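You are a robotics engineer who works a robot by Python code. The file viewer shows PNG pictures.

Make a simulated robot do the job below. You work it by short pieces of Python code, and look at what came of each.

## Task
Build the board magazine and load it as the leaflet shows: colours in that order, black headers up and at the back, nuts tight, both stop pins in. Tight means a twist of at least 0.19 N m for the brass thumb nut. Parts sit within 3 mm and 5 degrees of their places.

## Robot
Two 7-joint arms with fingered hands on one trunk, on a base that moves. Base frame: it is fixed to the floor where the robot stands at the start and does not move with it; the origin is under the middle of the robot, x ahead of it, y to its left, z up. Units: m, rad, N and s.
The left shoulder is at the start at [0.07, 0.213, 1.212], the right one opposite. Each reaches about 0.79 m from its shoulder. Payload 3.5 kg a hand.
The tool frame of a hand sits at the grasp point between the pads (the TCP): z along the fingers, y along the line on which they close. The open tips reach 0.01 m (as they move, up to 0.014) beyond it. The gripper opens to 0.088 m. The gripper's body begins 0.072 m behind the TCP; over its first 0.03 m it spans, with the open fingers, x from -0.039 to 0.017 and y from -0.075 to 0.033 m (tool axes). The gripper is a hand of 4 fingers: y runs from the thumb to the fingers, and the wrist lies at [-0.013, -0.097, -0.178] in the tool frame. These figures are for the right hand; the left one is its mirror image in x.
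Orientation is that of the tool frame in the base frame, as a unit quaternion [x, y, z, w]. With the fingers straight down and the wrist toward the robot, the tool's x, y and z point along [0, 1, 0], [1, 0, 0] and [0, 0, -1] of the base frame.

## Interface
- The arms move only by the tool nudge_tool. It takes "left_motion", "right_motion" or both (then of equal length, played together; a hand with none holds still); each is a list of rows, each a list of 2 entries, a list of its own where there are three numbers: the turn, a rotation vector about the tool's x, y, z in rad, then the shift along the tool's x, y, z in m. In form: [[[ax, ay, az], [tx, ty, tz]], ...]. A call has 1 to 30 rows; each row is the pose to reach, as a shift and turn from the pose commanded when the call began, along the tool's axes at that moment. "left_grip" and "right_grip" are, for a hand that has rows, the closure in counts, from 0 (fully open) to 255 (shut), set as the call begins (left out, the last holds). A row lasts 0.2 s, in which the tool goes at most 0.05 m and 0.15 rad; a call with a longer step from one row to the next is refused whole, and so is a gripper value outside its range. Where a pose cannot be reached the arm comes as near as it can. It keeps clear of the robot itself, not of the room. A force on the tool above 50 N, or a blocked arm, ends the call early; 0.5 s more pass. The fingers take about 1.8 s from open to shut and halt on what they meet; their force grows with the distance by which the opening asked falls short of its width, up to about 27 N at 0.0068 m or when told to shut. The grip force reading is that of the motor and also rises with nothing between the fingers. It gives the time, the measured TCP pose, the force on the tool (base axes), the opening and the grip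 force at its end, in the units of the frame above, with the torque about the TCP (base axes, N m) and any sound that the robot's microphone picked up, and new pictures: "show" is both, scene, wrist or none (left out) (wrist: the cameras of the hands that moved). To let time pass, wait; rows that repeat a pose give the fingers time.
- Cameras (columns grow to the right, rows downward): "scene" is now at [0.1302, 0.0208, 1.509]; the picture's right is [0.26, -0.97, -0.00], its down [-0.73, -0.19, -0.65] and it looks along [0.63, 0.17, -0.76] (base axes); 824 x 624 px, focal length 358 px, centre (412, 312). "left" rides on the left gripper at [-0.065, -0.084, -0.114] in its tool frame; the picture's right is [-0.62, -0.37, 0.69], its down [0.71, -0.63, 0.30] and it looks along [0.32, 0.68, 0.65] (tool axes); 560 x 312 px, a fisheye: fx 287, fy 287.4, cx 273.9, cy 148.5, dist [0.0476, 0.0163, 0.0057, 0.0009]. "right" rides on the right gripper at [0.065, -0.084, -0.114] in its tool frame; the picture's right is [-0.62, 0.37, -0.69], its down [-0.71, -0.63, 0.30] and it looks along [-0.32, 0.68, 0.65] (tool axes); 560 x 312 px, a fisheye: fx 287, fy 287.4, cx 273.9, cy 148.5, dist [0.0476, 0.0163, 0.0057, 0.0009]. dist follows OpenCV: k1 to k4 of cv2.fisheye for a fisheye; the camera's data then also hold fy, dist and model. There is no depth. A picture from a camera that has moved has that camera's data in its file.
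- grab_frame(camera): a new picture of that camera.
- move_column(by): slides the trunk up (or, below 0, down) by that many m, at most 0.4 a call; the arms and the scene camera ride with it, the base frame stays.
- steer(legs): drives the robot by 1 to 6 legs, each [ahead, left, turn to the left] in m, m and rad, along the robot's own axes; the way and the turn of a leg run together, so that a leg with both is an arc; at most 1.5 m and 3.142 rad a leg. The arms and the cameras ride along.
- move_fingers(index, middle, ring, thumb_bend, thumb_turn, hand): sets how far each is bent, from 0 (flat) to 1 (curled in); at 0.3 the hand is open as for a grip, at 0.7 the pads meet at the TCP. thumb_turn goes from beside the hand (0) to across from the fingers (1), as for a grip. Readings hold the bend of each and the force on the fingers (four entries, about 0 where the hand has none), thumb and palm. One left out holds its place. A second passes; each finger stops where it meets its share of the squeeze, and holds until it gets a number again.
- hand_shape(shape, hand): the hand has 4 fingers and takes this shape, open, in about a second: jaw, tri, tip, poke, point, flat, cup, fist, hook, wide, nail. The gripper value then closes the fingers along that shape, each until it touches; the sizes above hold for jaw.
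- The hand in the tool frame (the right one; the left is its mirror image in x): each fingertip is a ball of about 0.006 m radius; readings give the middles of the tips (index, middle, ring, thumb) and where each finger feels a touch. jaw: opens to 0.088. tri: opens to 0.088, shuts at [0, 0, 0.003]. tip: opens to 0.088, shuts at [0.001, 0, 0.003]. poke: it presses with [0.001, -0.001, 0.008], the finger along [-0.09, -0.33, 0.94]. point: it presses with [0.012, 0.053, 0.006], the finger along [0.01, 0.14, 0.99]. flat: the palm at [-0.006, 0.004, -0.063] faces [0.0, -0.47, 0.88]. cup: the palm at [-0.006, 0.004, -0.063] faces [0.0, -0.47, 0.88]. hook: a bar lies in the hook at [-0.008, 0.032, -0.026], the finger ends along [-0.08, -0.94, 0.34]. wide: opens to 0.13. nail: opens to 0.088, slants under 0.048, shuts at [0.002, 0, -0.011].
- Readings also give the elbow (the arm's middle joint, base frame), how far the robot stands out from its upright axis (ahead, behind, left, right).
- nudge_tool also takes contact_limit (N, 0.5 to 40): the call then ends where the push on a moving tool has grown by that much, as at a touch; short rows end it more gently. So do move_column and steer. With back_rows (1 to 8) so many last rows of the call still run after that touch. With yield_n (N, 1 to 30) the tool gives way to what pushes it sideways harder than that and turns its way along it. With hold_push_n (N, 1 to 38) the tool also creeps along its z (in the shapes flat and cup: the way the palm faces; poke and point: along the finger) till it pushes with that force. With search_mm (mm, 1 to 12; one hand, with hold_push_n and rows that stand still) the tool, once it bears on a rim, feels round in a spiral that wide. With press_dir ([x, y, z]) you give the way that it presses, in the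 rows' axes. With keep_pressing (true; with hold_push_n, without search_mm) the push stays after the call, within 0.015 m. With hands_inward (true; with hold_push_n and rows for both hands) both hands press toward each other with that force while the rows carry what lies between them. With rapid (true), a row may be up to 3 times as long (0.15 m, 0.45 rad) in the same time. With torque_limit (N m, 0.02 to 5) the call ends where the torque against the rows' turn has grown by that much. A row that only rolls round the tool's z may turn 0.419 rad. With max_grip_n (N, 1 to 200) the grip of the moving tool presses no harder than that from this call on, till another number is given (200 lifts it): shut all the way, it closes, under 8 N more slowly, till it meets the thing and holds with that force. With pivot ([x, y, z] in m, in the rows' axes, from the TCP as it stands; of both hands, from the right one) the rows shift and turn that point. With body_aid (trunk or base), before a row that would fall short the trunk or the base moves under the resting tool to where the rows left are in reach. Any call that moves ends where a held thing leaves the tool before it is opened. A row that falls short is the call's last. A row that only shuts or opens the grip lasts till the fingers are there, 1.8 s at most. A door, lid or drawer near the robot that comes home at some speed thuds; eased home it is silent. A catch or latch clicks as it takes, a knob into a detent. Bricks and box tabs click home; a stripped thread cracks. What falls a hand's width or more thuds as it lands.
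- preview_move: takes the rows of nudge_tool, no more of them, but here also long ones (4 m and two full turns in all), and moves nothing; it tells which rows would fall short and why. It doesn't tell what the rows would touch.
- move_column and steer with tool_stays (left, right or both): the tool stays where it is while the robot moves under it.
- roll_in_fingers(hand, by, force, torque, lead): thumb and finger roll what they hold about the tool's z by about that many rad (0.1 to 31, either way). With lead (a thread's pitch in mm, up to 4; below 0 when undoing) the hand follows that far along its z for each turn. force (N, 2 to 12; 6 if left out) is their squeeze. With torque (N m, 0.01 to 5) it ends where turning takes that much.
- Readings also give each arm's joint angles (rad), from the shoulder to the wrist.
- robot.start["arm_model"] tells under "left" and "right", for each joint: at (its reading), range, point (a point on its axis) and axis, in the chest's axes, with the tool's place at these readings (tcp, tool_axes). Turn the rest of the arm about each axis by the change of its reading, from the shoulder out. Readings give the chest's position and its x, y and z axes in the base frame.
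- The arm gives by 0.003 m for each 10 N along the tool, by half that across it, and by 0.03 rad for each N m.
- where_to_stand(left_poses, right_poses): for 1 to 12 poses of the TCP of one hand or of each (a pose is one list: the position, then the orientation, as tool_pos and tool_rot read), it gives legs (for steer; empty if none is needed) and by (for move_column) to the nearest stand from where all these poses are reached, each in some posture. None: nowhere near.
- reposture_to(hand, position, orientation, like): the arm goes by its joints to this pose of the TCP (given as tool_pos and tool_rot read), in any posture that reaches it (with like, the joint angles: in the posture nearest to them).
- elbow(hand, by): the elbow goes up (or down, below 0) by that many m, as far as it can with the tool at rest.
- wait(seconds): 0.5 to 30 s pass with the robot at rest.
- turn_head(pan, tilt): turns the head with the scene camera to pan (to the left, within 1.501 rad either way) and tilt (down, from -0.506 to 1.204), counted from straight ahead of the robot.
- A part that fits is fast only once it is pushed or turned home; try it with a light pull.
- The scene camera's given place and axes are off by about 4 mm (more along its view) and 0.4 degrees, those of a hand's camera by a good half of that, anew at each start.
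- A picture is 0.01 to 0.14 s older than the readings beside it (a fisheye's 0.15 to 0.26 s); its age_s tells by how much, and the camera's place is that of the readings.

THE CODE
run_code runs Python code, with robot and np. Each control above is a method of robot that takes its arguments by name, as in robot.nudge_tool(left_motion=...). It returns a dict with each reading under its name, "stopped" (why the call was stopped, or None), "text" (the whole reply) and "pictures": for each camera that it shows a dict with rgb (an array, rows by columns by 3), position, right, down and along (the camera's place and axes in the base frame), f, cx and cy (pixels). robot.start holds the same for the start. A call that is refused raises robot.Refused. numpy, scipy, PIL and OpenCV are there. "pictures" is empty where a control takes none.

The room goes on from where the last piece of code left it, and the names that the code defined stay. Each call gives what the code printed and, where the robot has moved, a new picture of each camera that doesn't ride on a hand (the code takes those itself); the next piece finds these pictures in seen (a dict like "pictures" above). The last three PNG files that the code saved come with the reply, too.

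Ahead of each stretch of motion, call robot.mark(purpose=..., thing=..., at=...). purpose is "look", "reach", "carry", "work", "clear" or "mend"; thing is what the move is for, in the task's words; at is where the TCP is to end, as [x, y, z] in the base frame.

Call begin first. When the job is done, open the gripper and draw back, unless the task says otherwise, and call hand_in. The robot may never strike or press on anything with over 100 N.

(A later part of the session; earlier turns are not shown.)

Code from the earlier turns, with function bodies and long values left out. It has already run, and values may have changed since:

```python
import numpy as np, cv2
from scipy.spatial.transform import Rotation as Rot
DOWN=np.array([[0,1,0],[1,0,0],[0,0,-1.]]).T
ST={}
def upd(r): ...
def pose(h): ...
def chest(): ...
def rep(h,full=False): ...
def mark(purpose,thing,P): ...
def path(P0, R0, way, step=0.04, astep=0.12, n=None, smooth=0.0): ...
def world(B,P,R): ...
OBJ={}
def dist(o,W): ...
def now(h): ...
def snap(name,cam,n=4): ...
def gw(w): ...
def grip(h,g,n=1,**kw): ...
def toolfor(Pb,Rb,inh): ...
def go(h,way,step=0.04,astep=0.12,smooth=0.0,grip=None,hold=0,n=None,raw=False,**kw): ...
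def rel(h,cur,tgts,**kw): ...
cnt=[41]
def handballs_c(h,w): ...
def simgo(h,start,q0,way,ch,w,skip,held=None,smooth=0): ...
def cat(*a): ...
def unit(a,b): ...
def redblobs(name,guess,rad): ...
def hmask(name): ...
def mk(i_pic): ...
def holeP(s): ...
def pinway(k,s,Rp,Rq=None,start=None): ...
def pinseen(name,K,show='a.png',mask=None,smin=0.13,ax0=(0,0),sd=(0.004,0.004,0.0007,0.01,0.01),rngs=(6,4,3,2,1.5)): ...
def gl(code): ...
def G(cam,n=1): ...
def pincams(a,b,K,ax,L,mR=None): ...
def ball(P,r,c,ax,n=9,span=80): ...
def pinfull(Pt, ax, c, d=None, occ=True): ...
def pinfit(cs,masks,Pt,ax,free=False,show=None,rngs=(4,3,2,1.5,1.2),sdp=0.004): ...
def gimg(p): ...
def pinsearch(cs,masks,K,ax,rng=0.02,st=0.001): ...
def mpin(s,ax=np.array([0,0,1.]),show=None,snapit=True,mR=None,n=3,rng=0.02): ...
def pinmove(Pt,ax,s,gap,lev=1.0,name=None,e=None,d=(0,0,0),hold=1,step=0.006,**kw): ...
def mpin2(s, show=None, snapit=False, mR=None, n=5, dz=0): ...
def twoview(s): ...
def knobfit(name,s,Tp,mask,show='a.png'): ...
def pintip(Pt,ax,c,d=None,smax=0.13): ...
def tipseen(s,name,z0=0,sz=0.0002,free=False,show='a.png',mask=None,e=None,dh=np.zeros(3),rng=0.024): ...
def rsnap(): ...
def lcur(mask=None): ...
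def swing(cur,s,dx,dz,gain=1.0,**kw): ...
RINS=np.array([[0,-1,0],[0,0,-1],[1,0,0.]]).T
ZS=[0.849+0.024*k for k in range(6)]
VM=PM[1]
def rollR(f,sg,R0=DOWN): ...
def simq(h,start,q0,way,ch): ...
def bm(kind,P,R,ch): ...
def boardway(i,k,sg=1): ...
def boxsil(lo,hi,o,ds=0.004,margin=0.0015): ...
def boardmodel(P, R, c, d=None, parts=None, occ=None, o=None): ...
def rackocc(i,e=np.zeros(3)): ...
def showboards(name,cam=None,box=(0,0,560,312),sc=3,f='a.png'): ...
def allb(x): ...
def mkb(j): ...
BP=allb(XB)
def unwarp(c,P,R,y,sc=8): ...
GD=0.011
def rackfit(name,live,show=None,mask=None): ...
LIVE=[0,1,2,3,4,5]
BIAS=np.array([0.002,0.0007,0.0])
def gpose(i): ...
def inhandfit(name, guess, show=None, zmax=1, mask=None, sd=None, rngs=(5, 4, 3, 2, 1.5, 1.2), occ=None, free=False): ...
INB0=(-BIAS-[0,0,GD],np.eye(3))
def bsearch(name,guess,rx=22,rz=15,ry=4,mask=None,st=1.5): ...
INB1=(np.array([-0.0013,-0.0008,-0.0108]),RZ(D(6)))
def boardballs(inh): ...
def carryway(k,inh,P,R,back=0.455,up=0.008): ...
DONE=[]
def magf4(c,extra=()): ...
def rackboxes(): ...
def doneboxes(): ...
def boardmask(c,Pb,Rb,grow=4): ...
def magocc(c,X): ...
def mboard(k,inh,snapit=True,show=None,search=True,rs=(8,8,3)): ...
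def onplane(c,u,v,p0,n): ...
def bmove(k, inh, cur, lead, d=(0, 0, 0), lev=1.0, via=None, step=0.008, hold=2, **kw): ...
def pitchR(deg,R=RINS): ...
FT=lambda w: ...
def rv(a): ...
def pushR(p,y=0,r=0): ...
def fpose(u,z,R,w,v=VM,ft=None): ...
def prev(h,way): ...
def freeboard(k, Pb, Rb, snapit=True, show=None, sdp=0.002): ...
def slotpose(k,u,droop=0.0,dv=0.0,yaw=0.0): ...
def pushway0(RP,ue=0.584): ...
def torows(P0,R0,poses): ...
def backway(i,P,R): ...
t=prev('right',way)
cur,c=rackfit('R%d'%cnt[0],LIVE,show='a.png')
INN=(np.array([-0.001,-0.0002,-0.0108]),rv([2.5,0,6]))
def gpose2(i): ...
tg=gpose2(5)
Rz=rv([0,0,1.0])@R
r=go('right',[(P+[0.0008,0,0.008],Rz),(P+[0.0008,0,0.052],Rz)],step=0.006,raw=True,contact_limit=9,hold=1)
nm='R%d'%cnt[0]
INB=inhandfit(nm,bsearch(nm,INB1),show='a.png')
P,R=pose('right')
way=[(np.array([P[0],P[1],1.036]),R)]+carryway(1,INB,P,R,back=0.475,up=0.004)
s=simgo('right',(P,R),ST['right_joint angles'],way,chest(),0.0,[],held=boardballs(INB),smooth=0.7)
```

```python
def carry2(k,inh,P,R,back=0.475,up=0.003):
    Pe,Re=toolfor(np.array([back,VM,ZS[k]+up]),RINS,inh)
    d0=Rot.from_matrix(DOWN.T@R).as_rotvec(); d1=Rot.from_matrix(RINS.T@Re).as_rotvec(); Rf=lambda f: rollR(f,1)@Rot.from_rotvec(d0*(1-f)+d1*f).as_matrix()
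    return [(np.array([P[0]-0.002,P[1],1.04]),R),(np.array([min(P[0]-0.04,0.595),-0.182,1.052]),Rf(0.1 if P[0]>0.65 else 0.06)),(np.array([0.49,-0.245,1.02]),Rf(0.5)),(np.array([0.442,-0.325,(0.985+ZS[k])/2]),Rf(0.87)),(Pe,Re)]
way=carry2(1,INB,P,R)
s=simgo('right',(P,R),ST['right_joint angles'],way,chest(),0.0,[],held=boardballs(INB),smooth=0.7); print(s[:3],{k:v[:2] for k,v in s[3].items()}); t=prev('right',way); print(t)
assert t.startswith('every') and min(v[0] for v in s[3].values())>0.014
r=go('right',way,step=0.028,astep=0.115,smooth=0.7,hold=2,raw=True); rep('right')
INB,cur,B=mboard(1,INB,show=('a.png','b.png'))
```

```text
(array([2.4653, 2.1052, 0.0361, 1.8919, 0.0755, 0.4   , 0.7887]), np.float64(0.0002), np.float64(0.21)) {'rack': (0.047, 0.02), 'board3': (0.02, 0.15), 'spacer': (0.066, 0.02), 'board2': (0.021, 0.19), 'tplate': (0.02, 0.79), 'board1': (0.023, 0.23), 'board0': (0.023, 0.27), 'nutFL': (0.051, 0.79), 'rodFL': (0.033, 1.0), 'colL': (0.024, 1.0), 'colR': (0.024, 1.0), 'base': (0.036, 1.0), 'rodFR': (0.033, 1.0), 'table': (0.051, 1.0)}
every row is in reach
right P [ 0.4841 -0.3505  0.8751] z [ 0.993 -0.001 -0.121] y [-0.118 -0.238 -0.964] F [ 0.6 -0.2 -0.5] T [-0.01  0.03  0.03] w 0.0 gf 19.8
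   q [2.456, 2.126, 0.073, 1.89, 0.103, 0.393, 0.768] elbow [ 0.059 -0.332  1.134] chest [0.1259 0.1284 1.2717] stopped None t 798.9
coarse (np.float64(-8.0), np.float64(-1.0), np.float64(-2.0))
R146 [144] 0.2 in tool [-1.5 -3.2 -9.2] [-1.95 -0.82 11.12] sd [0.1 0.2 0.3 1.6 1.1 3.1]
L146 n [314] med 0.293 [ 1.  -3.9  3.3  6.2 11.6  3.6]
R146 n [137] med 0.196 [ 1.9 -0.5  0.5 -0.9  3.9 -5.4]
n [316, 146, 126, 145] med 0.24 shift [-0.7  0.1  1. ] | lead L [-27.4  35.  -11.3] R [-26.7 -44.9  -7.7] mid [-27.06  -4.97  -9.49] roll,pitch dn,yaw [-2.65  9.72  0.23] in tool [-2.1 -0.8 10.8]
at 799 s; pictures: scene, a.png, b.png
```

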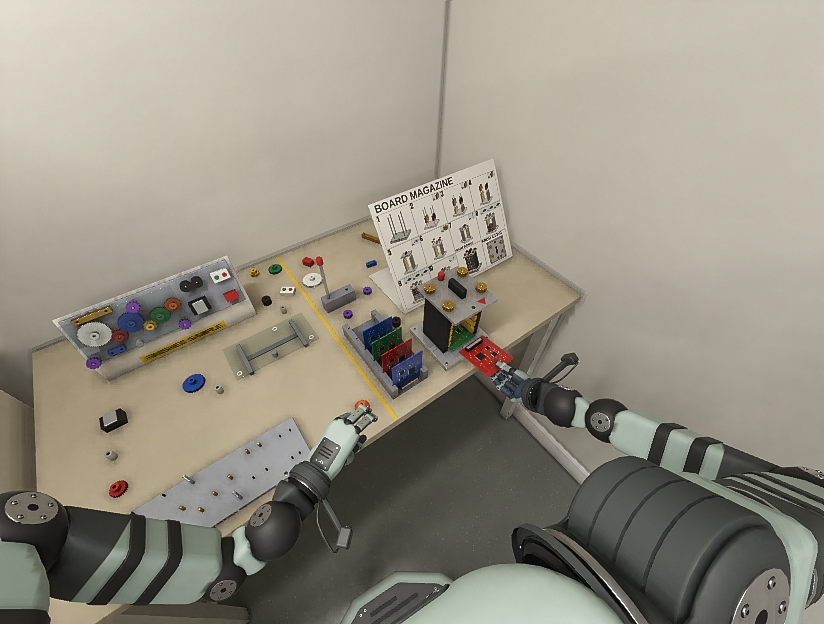

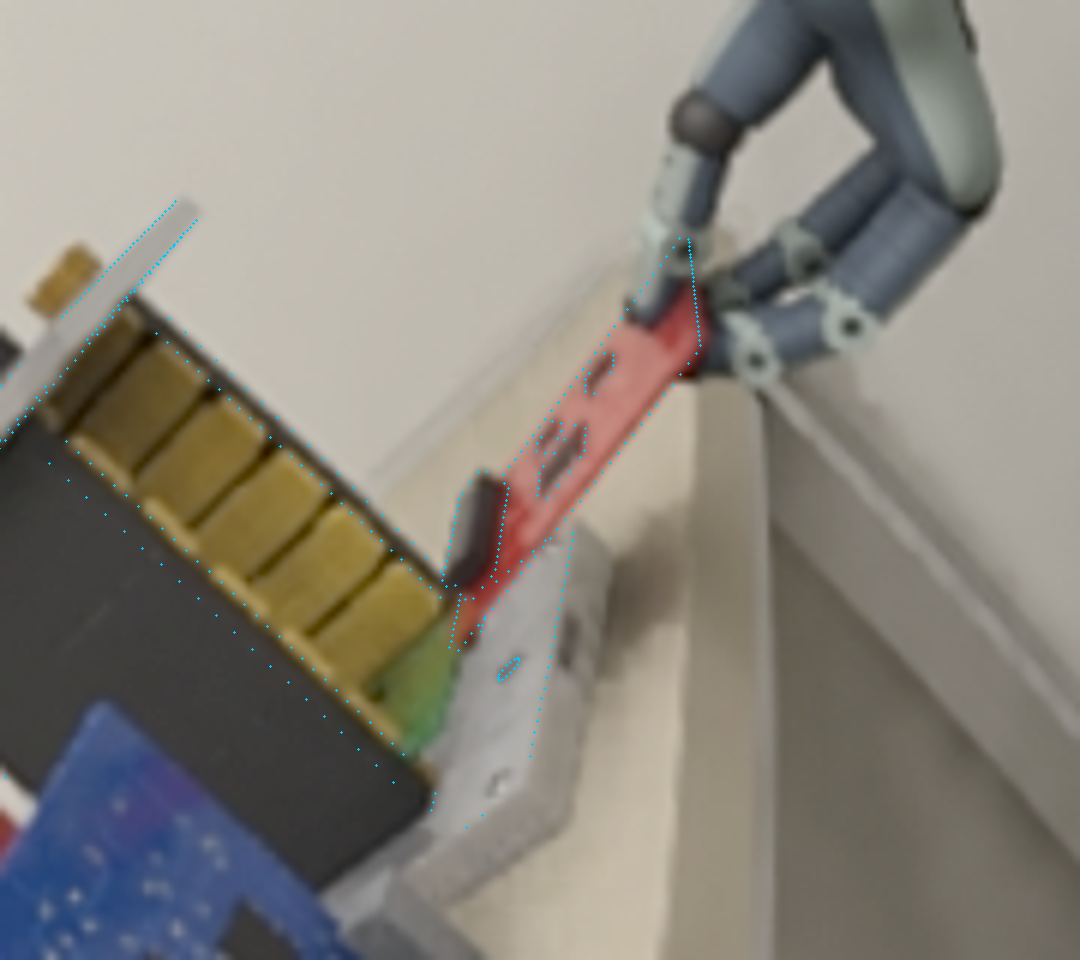

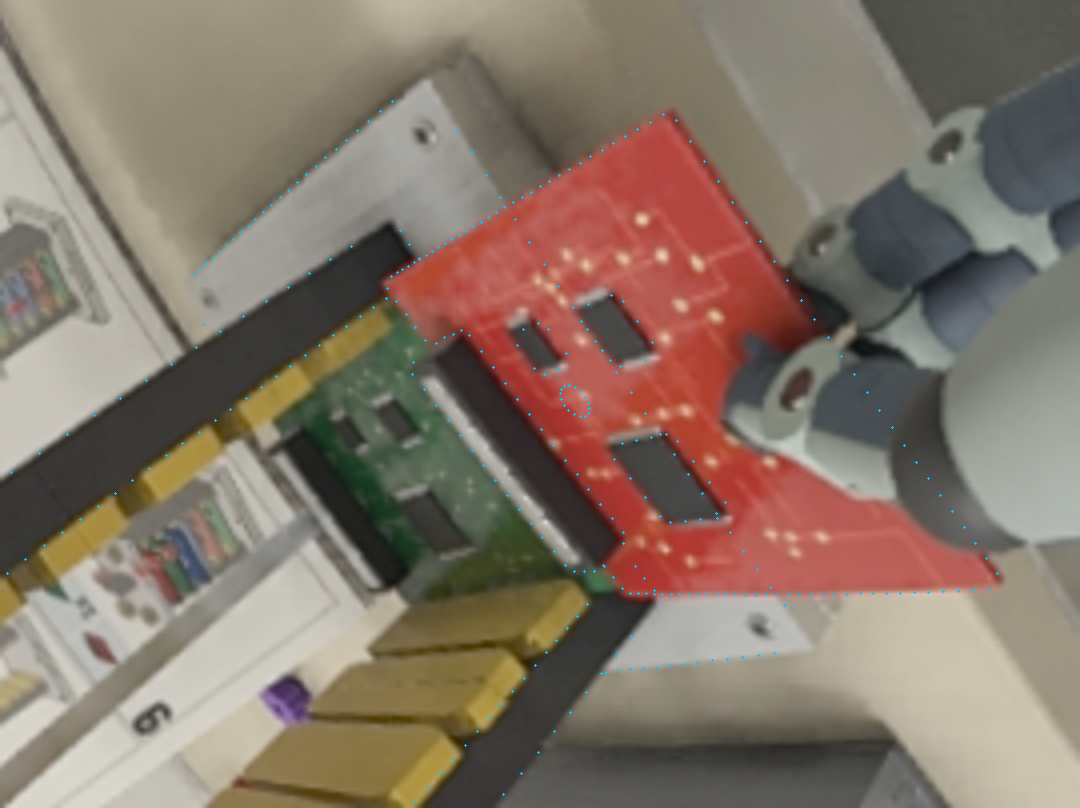

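```python
r=bmove(1,INB,cur,-0.006,via=-0.016,step=0.008)
INB,cur,B=mboard(1,INB,show=('a.png','b.png'))
def relclear(k,inh,leads=(0.035,0.04,0.045,0.05,0.055,0.06),w=0.012):
    for l in leads:
        T=toolfor(np.array([0.6005+l-0.1,VM,ZS[k]]),RINS,inh); W=world(handballs_c('right',w),*T)
        print(l,T[0].round(4),{o:round(float(dist(OBJ[o],W).min()),4) for o in('table','base','tplate','colL','colR')},prev('right',[T])[:60])
relclear(1,INB)
```

```text
hand shift [20.3  5.1 -5.9]
right P [ 0.5045 -0.3448  0.8684] z [0.999 0.    0.054] y [ 0.053 -0.186 -0.981] F [ 0.2 -0.2  0. ] T [-0.01  0.03 -0.02] w 0.0 gf 19.8
   q [2.58, 2.251, -0.028, 1.761, -0.017, 0.206, 0.665] elbow [ 0.063 -0.309  1.097] chest [0.1263 0.1285 1.2717] stopped None t 800.6
coarse (np.float64(-2.0), np.float64(1.0), np.float64(1.0))
R147 [148] 0.22 in tool [-1.8 -3.3 -7.9] [-3.93 -0.27 12.52] sd [0.1 0.2 0.3 1.4 1.8 2.9]
L147 n [301] med 0.293 [ 0.4 -3.4  3.   6.4 10.6  4. ]
R147 n [146] med 0.299 [  1.5   1.3   1.3   0.6   0.  -10.4]
n [306, 146, 120, 148] med 0.29 shift [-1.  -0.1  0.6] | lead L [-3.  40.3 -2.3] R [ -3.8 -39.6  -4.6] mid [-3.42  0.35 -3.44] roll,pitch dn,yaw [ 1.69  1.16 -0.53] in tool [-4.1 -0.3 12.2]
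0.035 [ 0.5445 -0.3471  0.8702] {'table': 0.0055, 'base': 0.0167, 'tplate': 0.0951, 'colL': 0.0481, 'colR': 0.0516} every row is in reach
0.04 [ 0.5495 -0.3471  0.8702] {'table': 0.0026, 'base': 0.0136, 'tplate': 0.0937, 'colL': 0.0434, 'colR': 0.0472} every row is in reach
0.045 [ 0.5545 -0.3471  0.8702] {'table': -0.0011, 'base': 0.0101, 'tplate': 0.0922, 'colL': 0.0388, 'colR': 0.0428} every row is in reach
0.05 [ 0.5595 -0.3471  0.8702] {'table': -0.0032, 'base': 0.0072, 'tplate': 0.0907, 'colL': 0.0342, 'colR': 0.0386} every row is in reach
0.055 [ 0.5645 -0.3471  0.8702] {'table': -0.0032, 'base': 0.0036, 'tplate': 0.0892, 'colL': 0.0297, 'colR': 0.0346} every row is in reach
0.06 [ 0.5695 -0.3471  0.8702] {'table': -0.0032, 'base': 0.001, 'tplate': 0.0876, 'colL': 0.0254, 'colR': 0.0308} every row is in reach
at 801 s; pictures: scene, a.png, b.png
```

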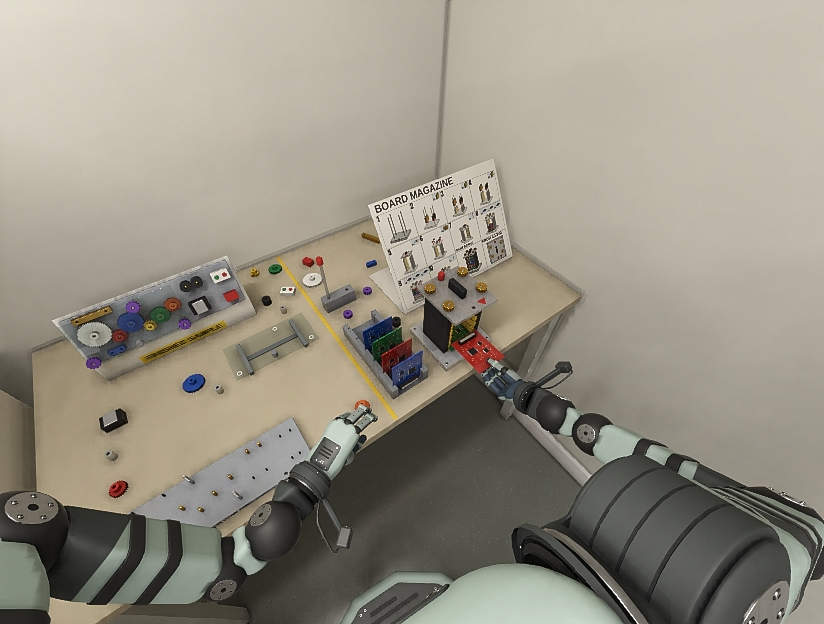

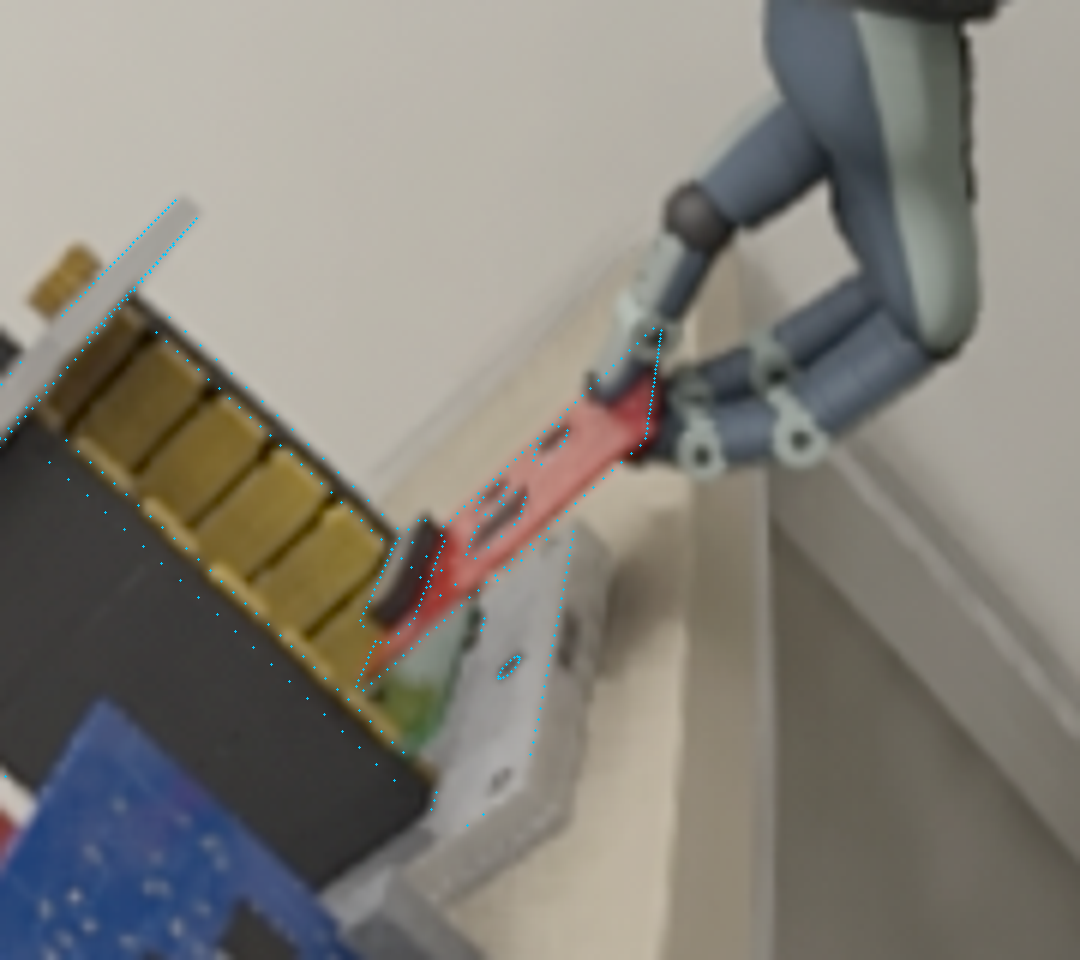

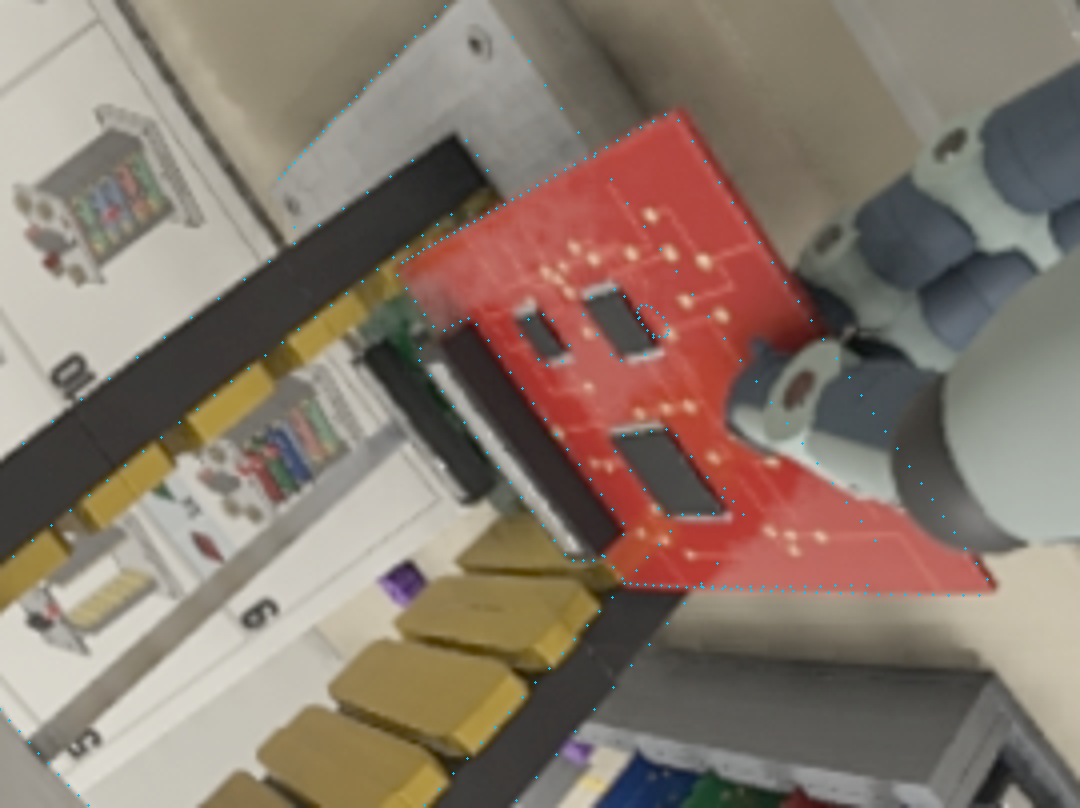

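```python
r=bmove(1,INB,cur,0.039,d=(0,0,0.0006),via=-0.0028,step=0.004,contact_limit=3)
INB,cur,B=mboard(1,INB,show=('a.png','b.png')); print(cur[0])
```

```text
hand shift [42.5 -1.3  2.3]
right P [ 0.5474 -0.3456  0.8722] z [0.998 0.014 0.067] y [ 0.069 -0.213 -0.975] F [-0.4 -0.4  0. ] T [ 0.02  0.03 -0.03] w 0.0 gf 20.1
   q [2.772, 2.278, -0.113, 1.681, 0.024, 0.241, 0.627] elbow [ 0.093 -0.304  1.08 ] chest [0.1264 0.1284 1.2717] stopped None t 803.6
coarse (np.float64(-0.5), np.float64(1.0), np.float64(-0.5))
R148 [119] 0.18 in tool [-1.6 -3.7 -8.3] [-4.38 -0.65 12.78] sd [0.1 0.2 0.4 1.5 1.9 3.7]
L148 n [292] med 0.297 [ 1.  -3.1  2.5  5.7  9.   2.8]
R148 n [134] med 0.361 [ 1.2  0.2  1.2 -0.6  1.2 -8.4]
n [296, 138, 66, 118] med 0.3 shift [ 0.1  0.1 -0. ] | lead L [39.3 41.4  0.4] R [ 40.  -38.5  -0.9] mid [39.66  1.45 -0.22] roll,pitch dn,yaw [0.91 0.61 0.51] in tool [-4.4 -0.8 13.1]
[ 0.5484 -0.3464  0.8712]
at 804 s; pictures: scene, a.png, b.png
```

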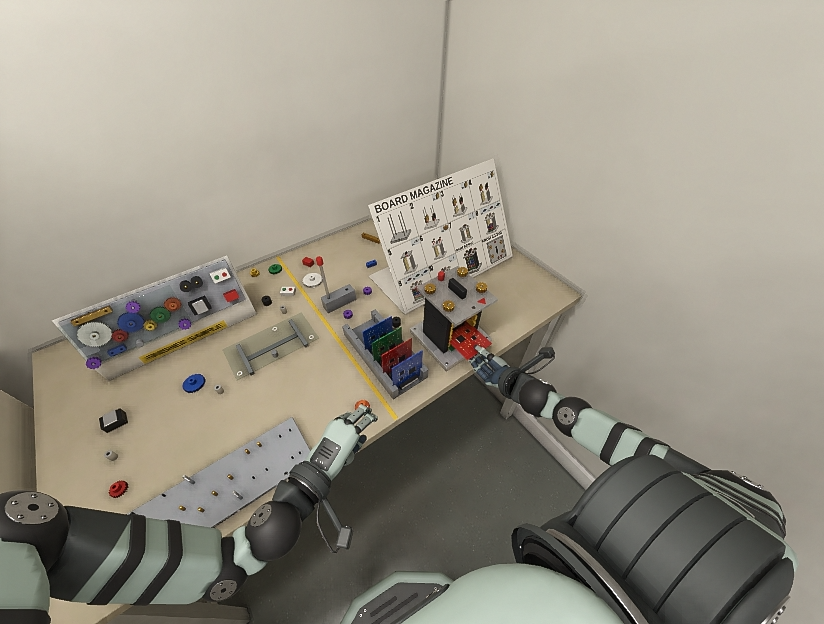

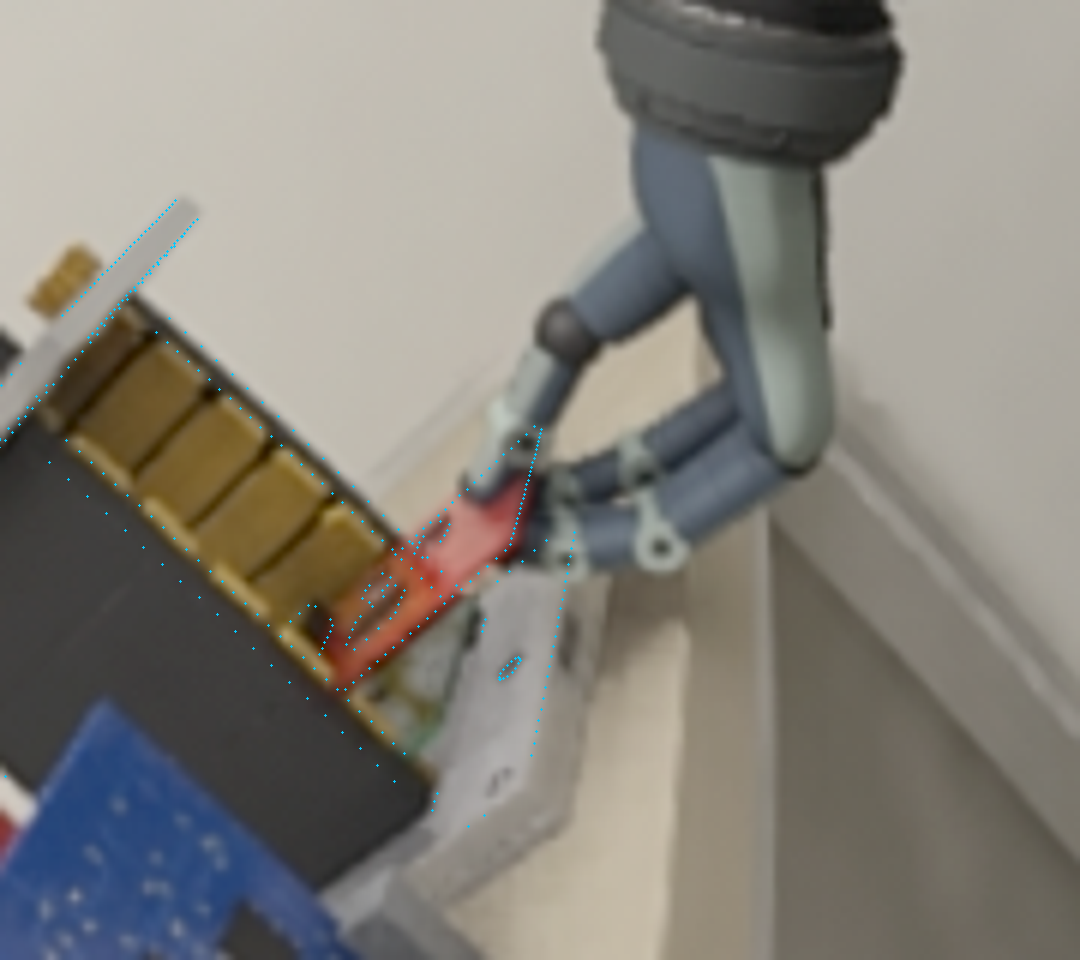

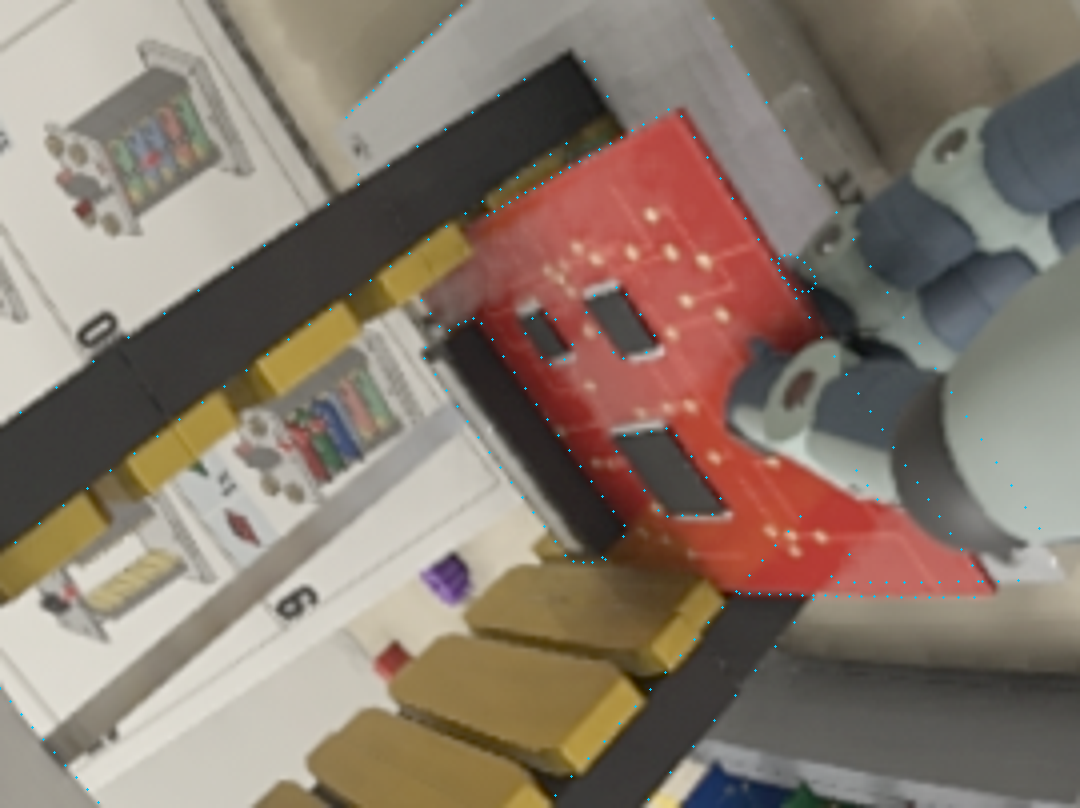

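```python
FM=np.array([-0.0088,0.0128,0.0031]); RP=pushR(0,-4,0)
def pushway(k,cur,B,RP=RP,ft=FM,ue=0.5865):
    e=B[0][0]; lead=e+0.1-0.6005; dr=0.0011/(lead-0.008)*(0.6085-e); f0=cur[0]+cur[1]@ft; ze=ZS[k]-dr
    Rm=lambda f: Rot.from_rotvec(Rot.from_matrix(RP@cur[1].T).as_rotvec()*f).as_matrix()@cur[1]; v=VM
    vm=lambda f: f0[1]+(v-f0[1])*f
    return [fpose(e-0.007,f0[2]+0.001,Rm(0.5),0,vm(0.5),ft),fpose(e-0.0115,(f0[2]+ze)/2,Rm(0.8),0,vm(0.8),ft),fpose(e-0.011,ze-0.0005,RP,0,v,ft),fpose(e-0.005,ze,RP,0,v,ft),fpose((e+ue)/2,ZS[k]-0.0003,RP,0,v,ft),fpose(ue,ZS[k],RP,0,v,ft)]
def absway(h,cur,tg): P,R=pose(h); return [(P+R@(cur[1].T@(t[0]-cur[0])),R@cur[1].T@t[1]) for t in tg]
tg=pushway(1,cur,B); wy=absway('right',cur,tg); t=prev('right',wy); print(t,[x[0].round(4) for x in tg])
s=simgo('right',cur,ST['right_joint angles'],tg,chest(),0.014,[]); print(s[:3],{k:v[:2] for k,v in s[3].items()})
assert t.startswith('every')
def letgo_push(wy,g=gw(0.014),still=3):
    P,R=pose('right'); ps=[(P,R)]*still+path(P,R,wy,0.0048,0.05,None,0); print(len(ps)); assert len(ps)<=30
    ps+=[ps[-1]]*min(1,30-len(ps))
    r=upd(robot.nudge_tool(right_motion=torows(P,R,ps),right_grip=g,contact_limit=3)); rep('right'); print(ST['right_finger forces']); return r
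mark('work','red board',tg[-1][0])
r=letgo_push(wy)
P,R=pose('right'); ue=(P+R@FM)[0]+0.006; print(ue)
cur,B=freeboard(1,*slotpose(1,min(ue,0.589)))
cur,B=freeboard(1,*B,snapit=False,show=('a.png','b.png'))
print([(cur[0]+cur[1]@np.array(t)).round(4) for t in ST['right_fingertips']])
```

```text
every row is in reach [array([ 0.5293, -0.3499,  0.8716]), array([ 0.5249, -0.352 ,  0.877 ]), array([ 0.5255, -0.3534,  0.8829]), array([ 0.5315, -0.3534,  0.8834]), array([ 0.5596, -0.3534,  0.8855]), array([ 0.5828, -0.3534,  0.8858])]
(array([2.9171, 2.3325, 0.0176, 1.6464, 0.3635, 0.3219, 0.8537]), np.float64(0.0066), np.float64(0.05)) {'table': (0.013, 0.17), 'base': (0.009, 1.0), 'rodFL': (0.031, 1.0), 'colL': (0.018, 1.0), 'colR': (0.02, 1.0), 'rodFR': (0.033, 1.0), 'tplate': (0.064, 1.0)}
22
right P [ 0.581  -0.3522  0.8884] z [ 0.998 -0.059  0.003] y [ 0.003 -0.007 -1.   ] F [-0.2  0.5  0.3] T [-0.02  0.02  0.01] w 0.015 gf 0.1
   q [2.923, 2.232, -0.087, 1.656, 0.286, 0.298, 0.937] elbow [ 0.126 -0.319  1.086] chest [0.1266 0.1281 1.2712] stopped None t 809.4
[0.1, 0.2, 0.0, 0.0, 0.1, 0.1]
0.590678411773501
L149 n [280] med 0.286 [ 0.  -2.6  3.4  6.4  9.7  3. ]
R149 n [160] med 0.276 [-0.4 -0.6  5.3 -5.9 20.3  2.3]
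n [289, 174, 19, 63] med 0.28 trailing edge [ 0.5868 -0.3449  0.8737] dv,dz [-0.1  0.7] roll,pitch dn,yaw [-0.05  0.57 -0.63] hand [ 0.5778 -0.3539  0.8888]
L149 n [282] med 0.283 [ 0.  -2.7  3.4  6.3  9.7  3.2]
R149 n [160] med 0.276 [-0.4 -0.6  5.3 -5.9 20.3  2.3]
n [290, 167, 19, 65] med 0.26 trailing edge [ 0.5871 -0.3447  0.8738] dv,dz [0.1 0.8] roll,pitch dn,yaw [-0.25  0.8  -1.32] hand [ 0.5787 -0.3535  0.8887]
[array([ 0.5815, -0.3582,  0.8756]), array([ 0.582 , -0.3446,  0.875 ]), array([ 0.5799, -0.3313,  0.8749]), array([ 0.5808, -0.3536,  0.9027])]
at 809 s; pictures: scene, a.png, b.png
```

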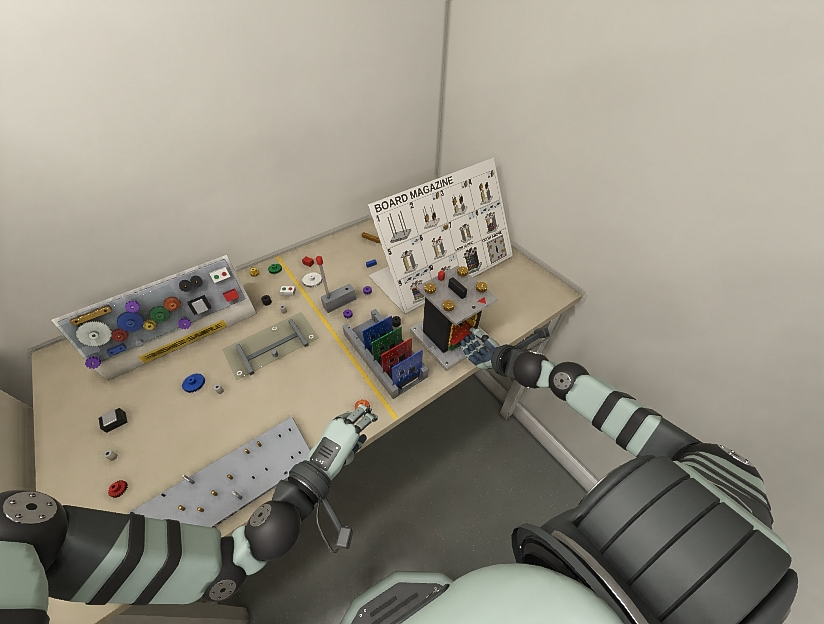

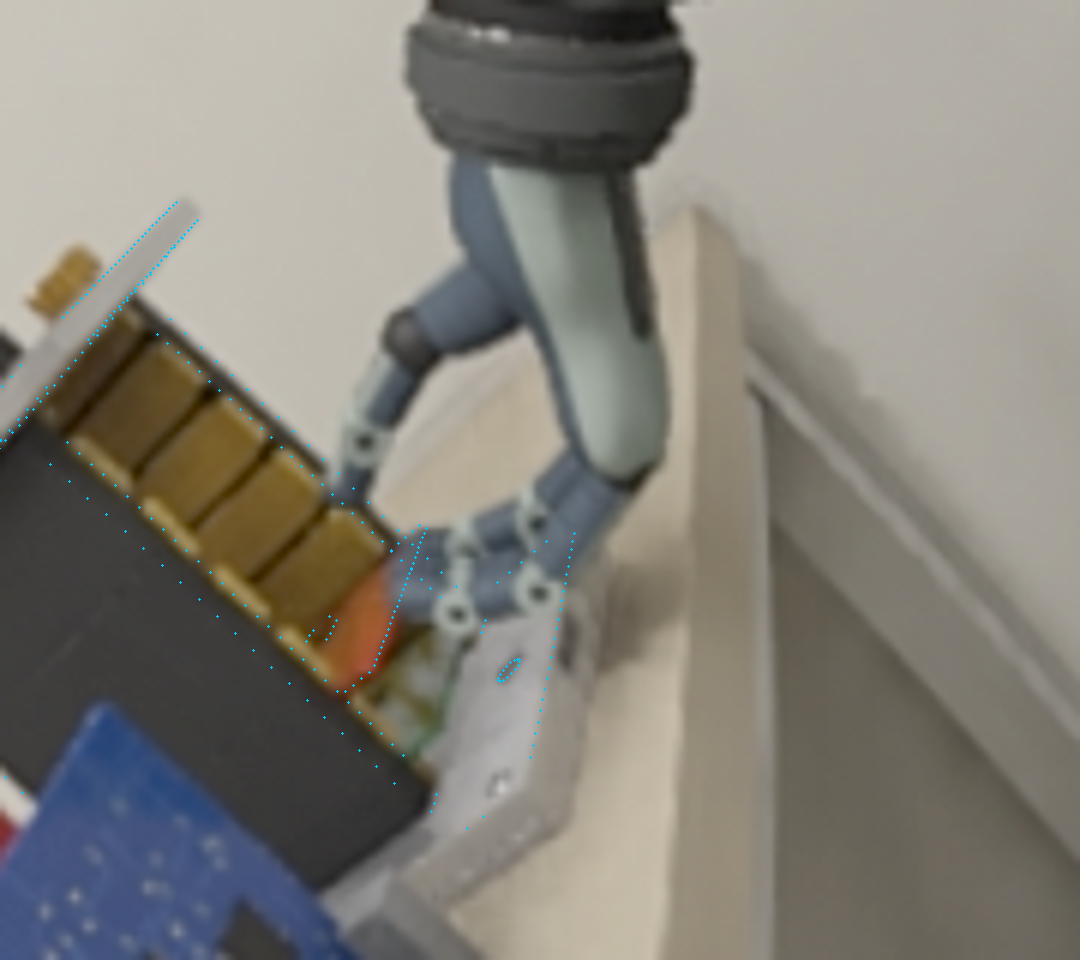

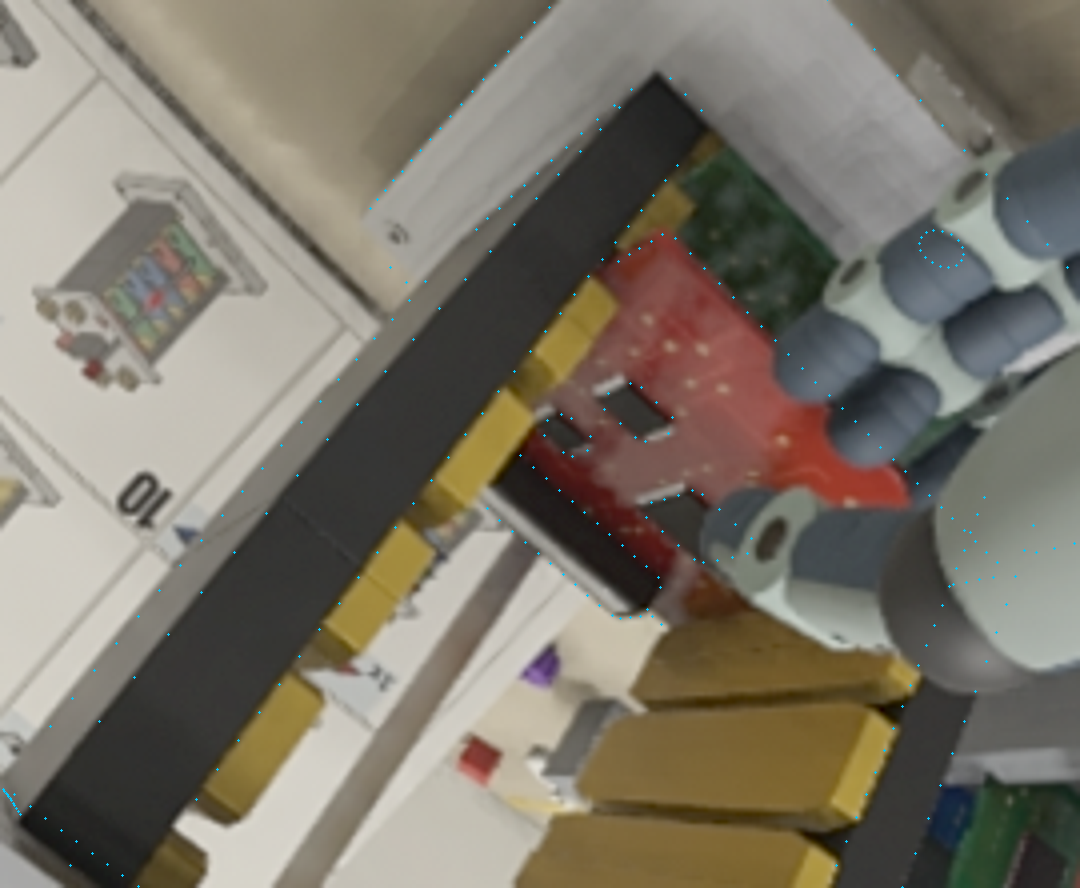

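```python
P,R=pose('right'); wy=[(P+[0.006,0,-0.001],R)]; print(prev('right',wy))
r=go('right',wy,step=0.002,raw=True,hold=2,contact_limit=2.5); rep('right'); print(ST['right_finger forces'])
cur,B=freeboard(1,*slotpose(1,0.589))
print([(cur[0]+cur[1]@np.array(t)).round(4) for t in ST['right_fingertips']])
```

```text
every row is in reach
STOPPED stopped in row 4 (right hand): the force on the tool changed by as much as was asked; the commanded pose now lies on the row's line, as far along as the tool got
right P [ 0.5812 -0.3522  0.8867] z [ 0.998 -0.059  0.003] y [ 0.003 -0.007 -1.   ] F [-1.5  0.1  1.6] T [0.01 0.02 0.02] w 0.0146 gf 0.1
   q [2.934, 2.236, -0.094, 1.646, 0.29, 0.295, 0.934] elbow [ 0.127 -0.316  1.083] chest [0.1259 0.1293 1.2696] stopped stopped in row 4 (right hand): the force on the tool changed by as much as was asked; the commanded pose now lies on the row's line, as far along as the tool got t 810.6
[0.9, 1.1, 0.0, 0.0, 0.0, 0.0]
L150 n [280] med 0.306 [ 0.8 -2.5  3.3  6.7 11.1  2.7]
R150 n [139] med 0.222 [-0.1 -1.3  1.2 -0.3 -2.7  0.5]
n [286, 152, 14, 61] med 0.27 trailing edge [ 0.5913 -0.3449  0.8719] dv,dz [-0.1 -1.1] roll,pitch dn,yaw [ 0.04 -0.93 -0.13] hand [ 0.5813 -0.3551  0.8865]
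[array([ 0.5854, -0.3611,  0.874 ]), array([ 0.5841, -0.3458,  0.8732]), array([ 0.5826, -0.3328,  0.8728]), array([ 0.583 , -0.3551,  0.9005])]
at 811 s; pictures: scene
```

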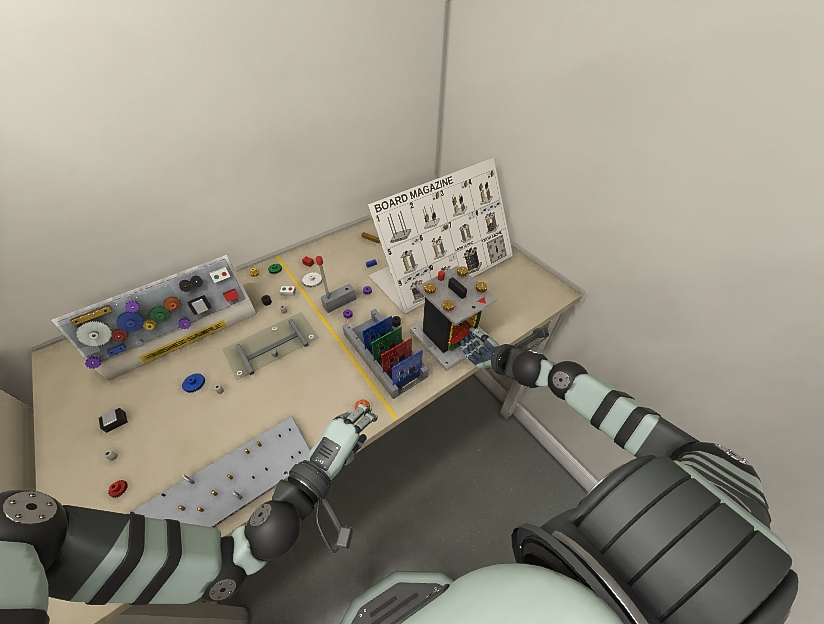

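```python
DONE.append(1)
INN=(np.array([-0.001,-0.0008,-0.0128]),rv([2.5,0,6]))
def backway(i,P,R):
    Pg,Rg=gpose2(i); d1=Rot.from_matrix(DOWN.T@Rg).as_rotvec(); Rf=lambda f: rollR(f,1)@Rot.from_rotvec(d1*(1-f)).as_matrix()
    z0=P[2]
    way=[(np.array([0.522,P[1],z0+0.004]),R),(np.array([0.472,-0.32,(z0+1.0)/2]),Rf(0.87)),(np.array([0.495,-0.245,1.01]),Rf(0.5))]
    if Pg[0]>0.66: way+=[(np.array([0.59,-0.182,1.012]),Rf(0.14)),(np.array([Pg[0]-0.02,Pg[1],0.988]),Rf(0.0))]
    else: way+=[(np.array([Pg[0]-0.025,-0.18,0.99]),Rf(0.08))]
    return way+[(Pg+[0,0,0.031],Rg)]
def toboard(i,name,run=True):
    P,R=pose('right'); way=backway(i,P,R); s=simgo('right',(P,R),ST['right_joint angles'],way,chest(),0.014,[],smooth=0.7); print(s[1:3],{k:v[:2] for k,v in s[3].items()}); t=prev('right',way+[gpose2(i)]); print(t)
    W=world(handballs_c('right',0.016),*gpose2(i)); print({o:round(float(dist(OBJ[o],W).min()),4) for o in OBJ if dist(OBJ[o],W).min()<0.04})
    assert t.startswith('every')
    if not run: return
    mark('reach',name,gpose2(i)[0])
    r=go('right',way,step=0.034,astep=0.13,smooth=0.7,grip=gw(0.014),hold=2,raw=True); rep('right')
    cnt[0]+=1; now('right'); snap('R%d'%cnt[0],'right',5)
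    cur,c=rackfit('R%d'%cnt[0],LIVE,show='a.png'); print(cur[0].round(4),((gpose2(i)[0]-cur[0])*1000).round(1),np.degrees(Rot.from_matrix(gpose2(i)[1]@cur[1].T).as_rotvec()).round(2))
    return cur
cur=toboard(3,'blue board')
```

```text
(np.float64(0.0002), np.float64(0.13)) {'table': (0.02, 0.02), 'base': (0.023, 0.02), 'rodFL': (0.047, 0.02), 'rodFR': (0.049, 0.02), 'colL': (0.035, 0.02), 'colR': (0.036, 0.02), 'tplate': (0.027, 0.67), 'nutFL': (0.039, 0.74), 'board0': (0.065, 0.78), 'board1': (0.06, 0.91), 'board2': (0.025, 1.0), 'nutBL': (0.068, 0.87), 'board3': (0.012, 1.0)}
every row is in reach
{'board2': 0.0124, 'board3': 0.005}
right P [ 0.714  -0.1699  0.9492] z [ 0.048 -0.    -0.999] y [0.994 0.103 0.048] F [-0.3  0.3  0.3] T [ 0.05  0.01 -0.02] w 0.0147 gf 0.0
   q [1.742, 0.663, 0.878, 1.457, 0.422, 0.201, -0.997] elbow [ 0.39  -0.281  1.293] chest [0.129  0.1274 1.271 ] stopped None t 817.9
R151 [174] 0.12 [ 0.  -0.6  1.8  0.3  3.9  0.8]
[ 0.7125 -0.1691  0.9502] [ -2.   -4.4 -34.4] [-0.18 -0.05  0.18]
at 818 s; pictures: scene, a.png
```

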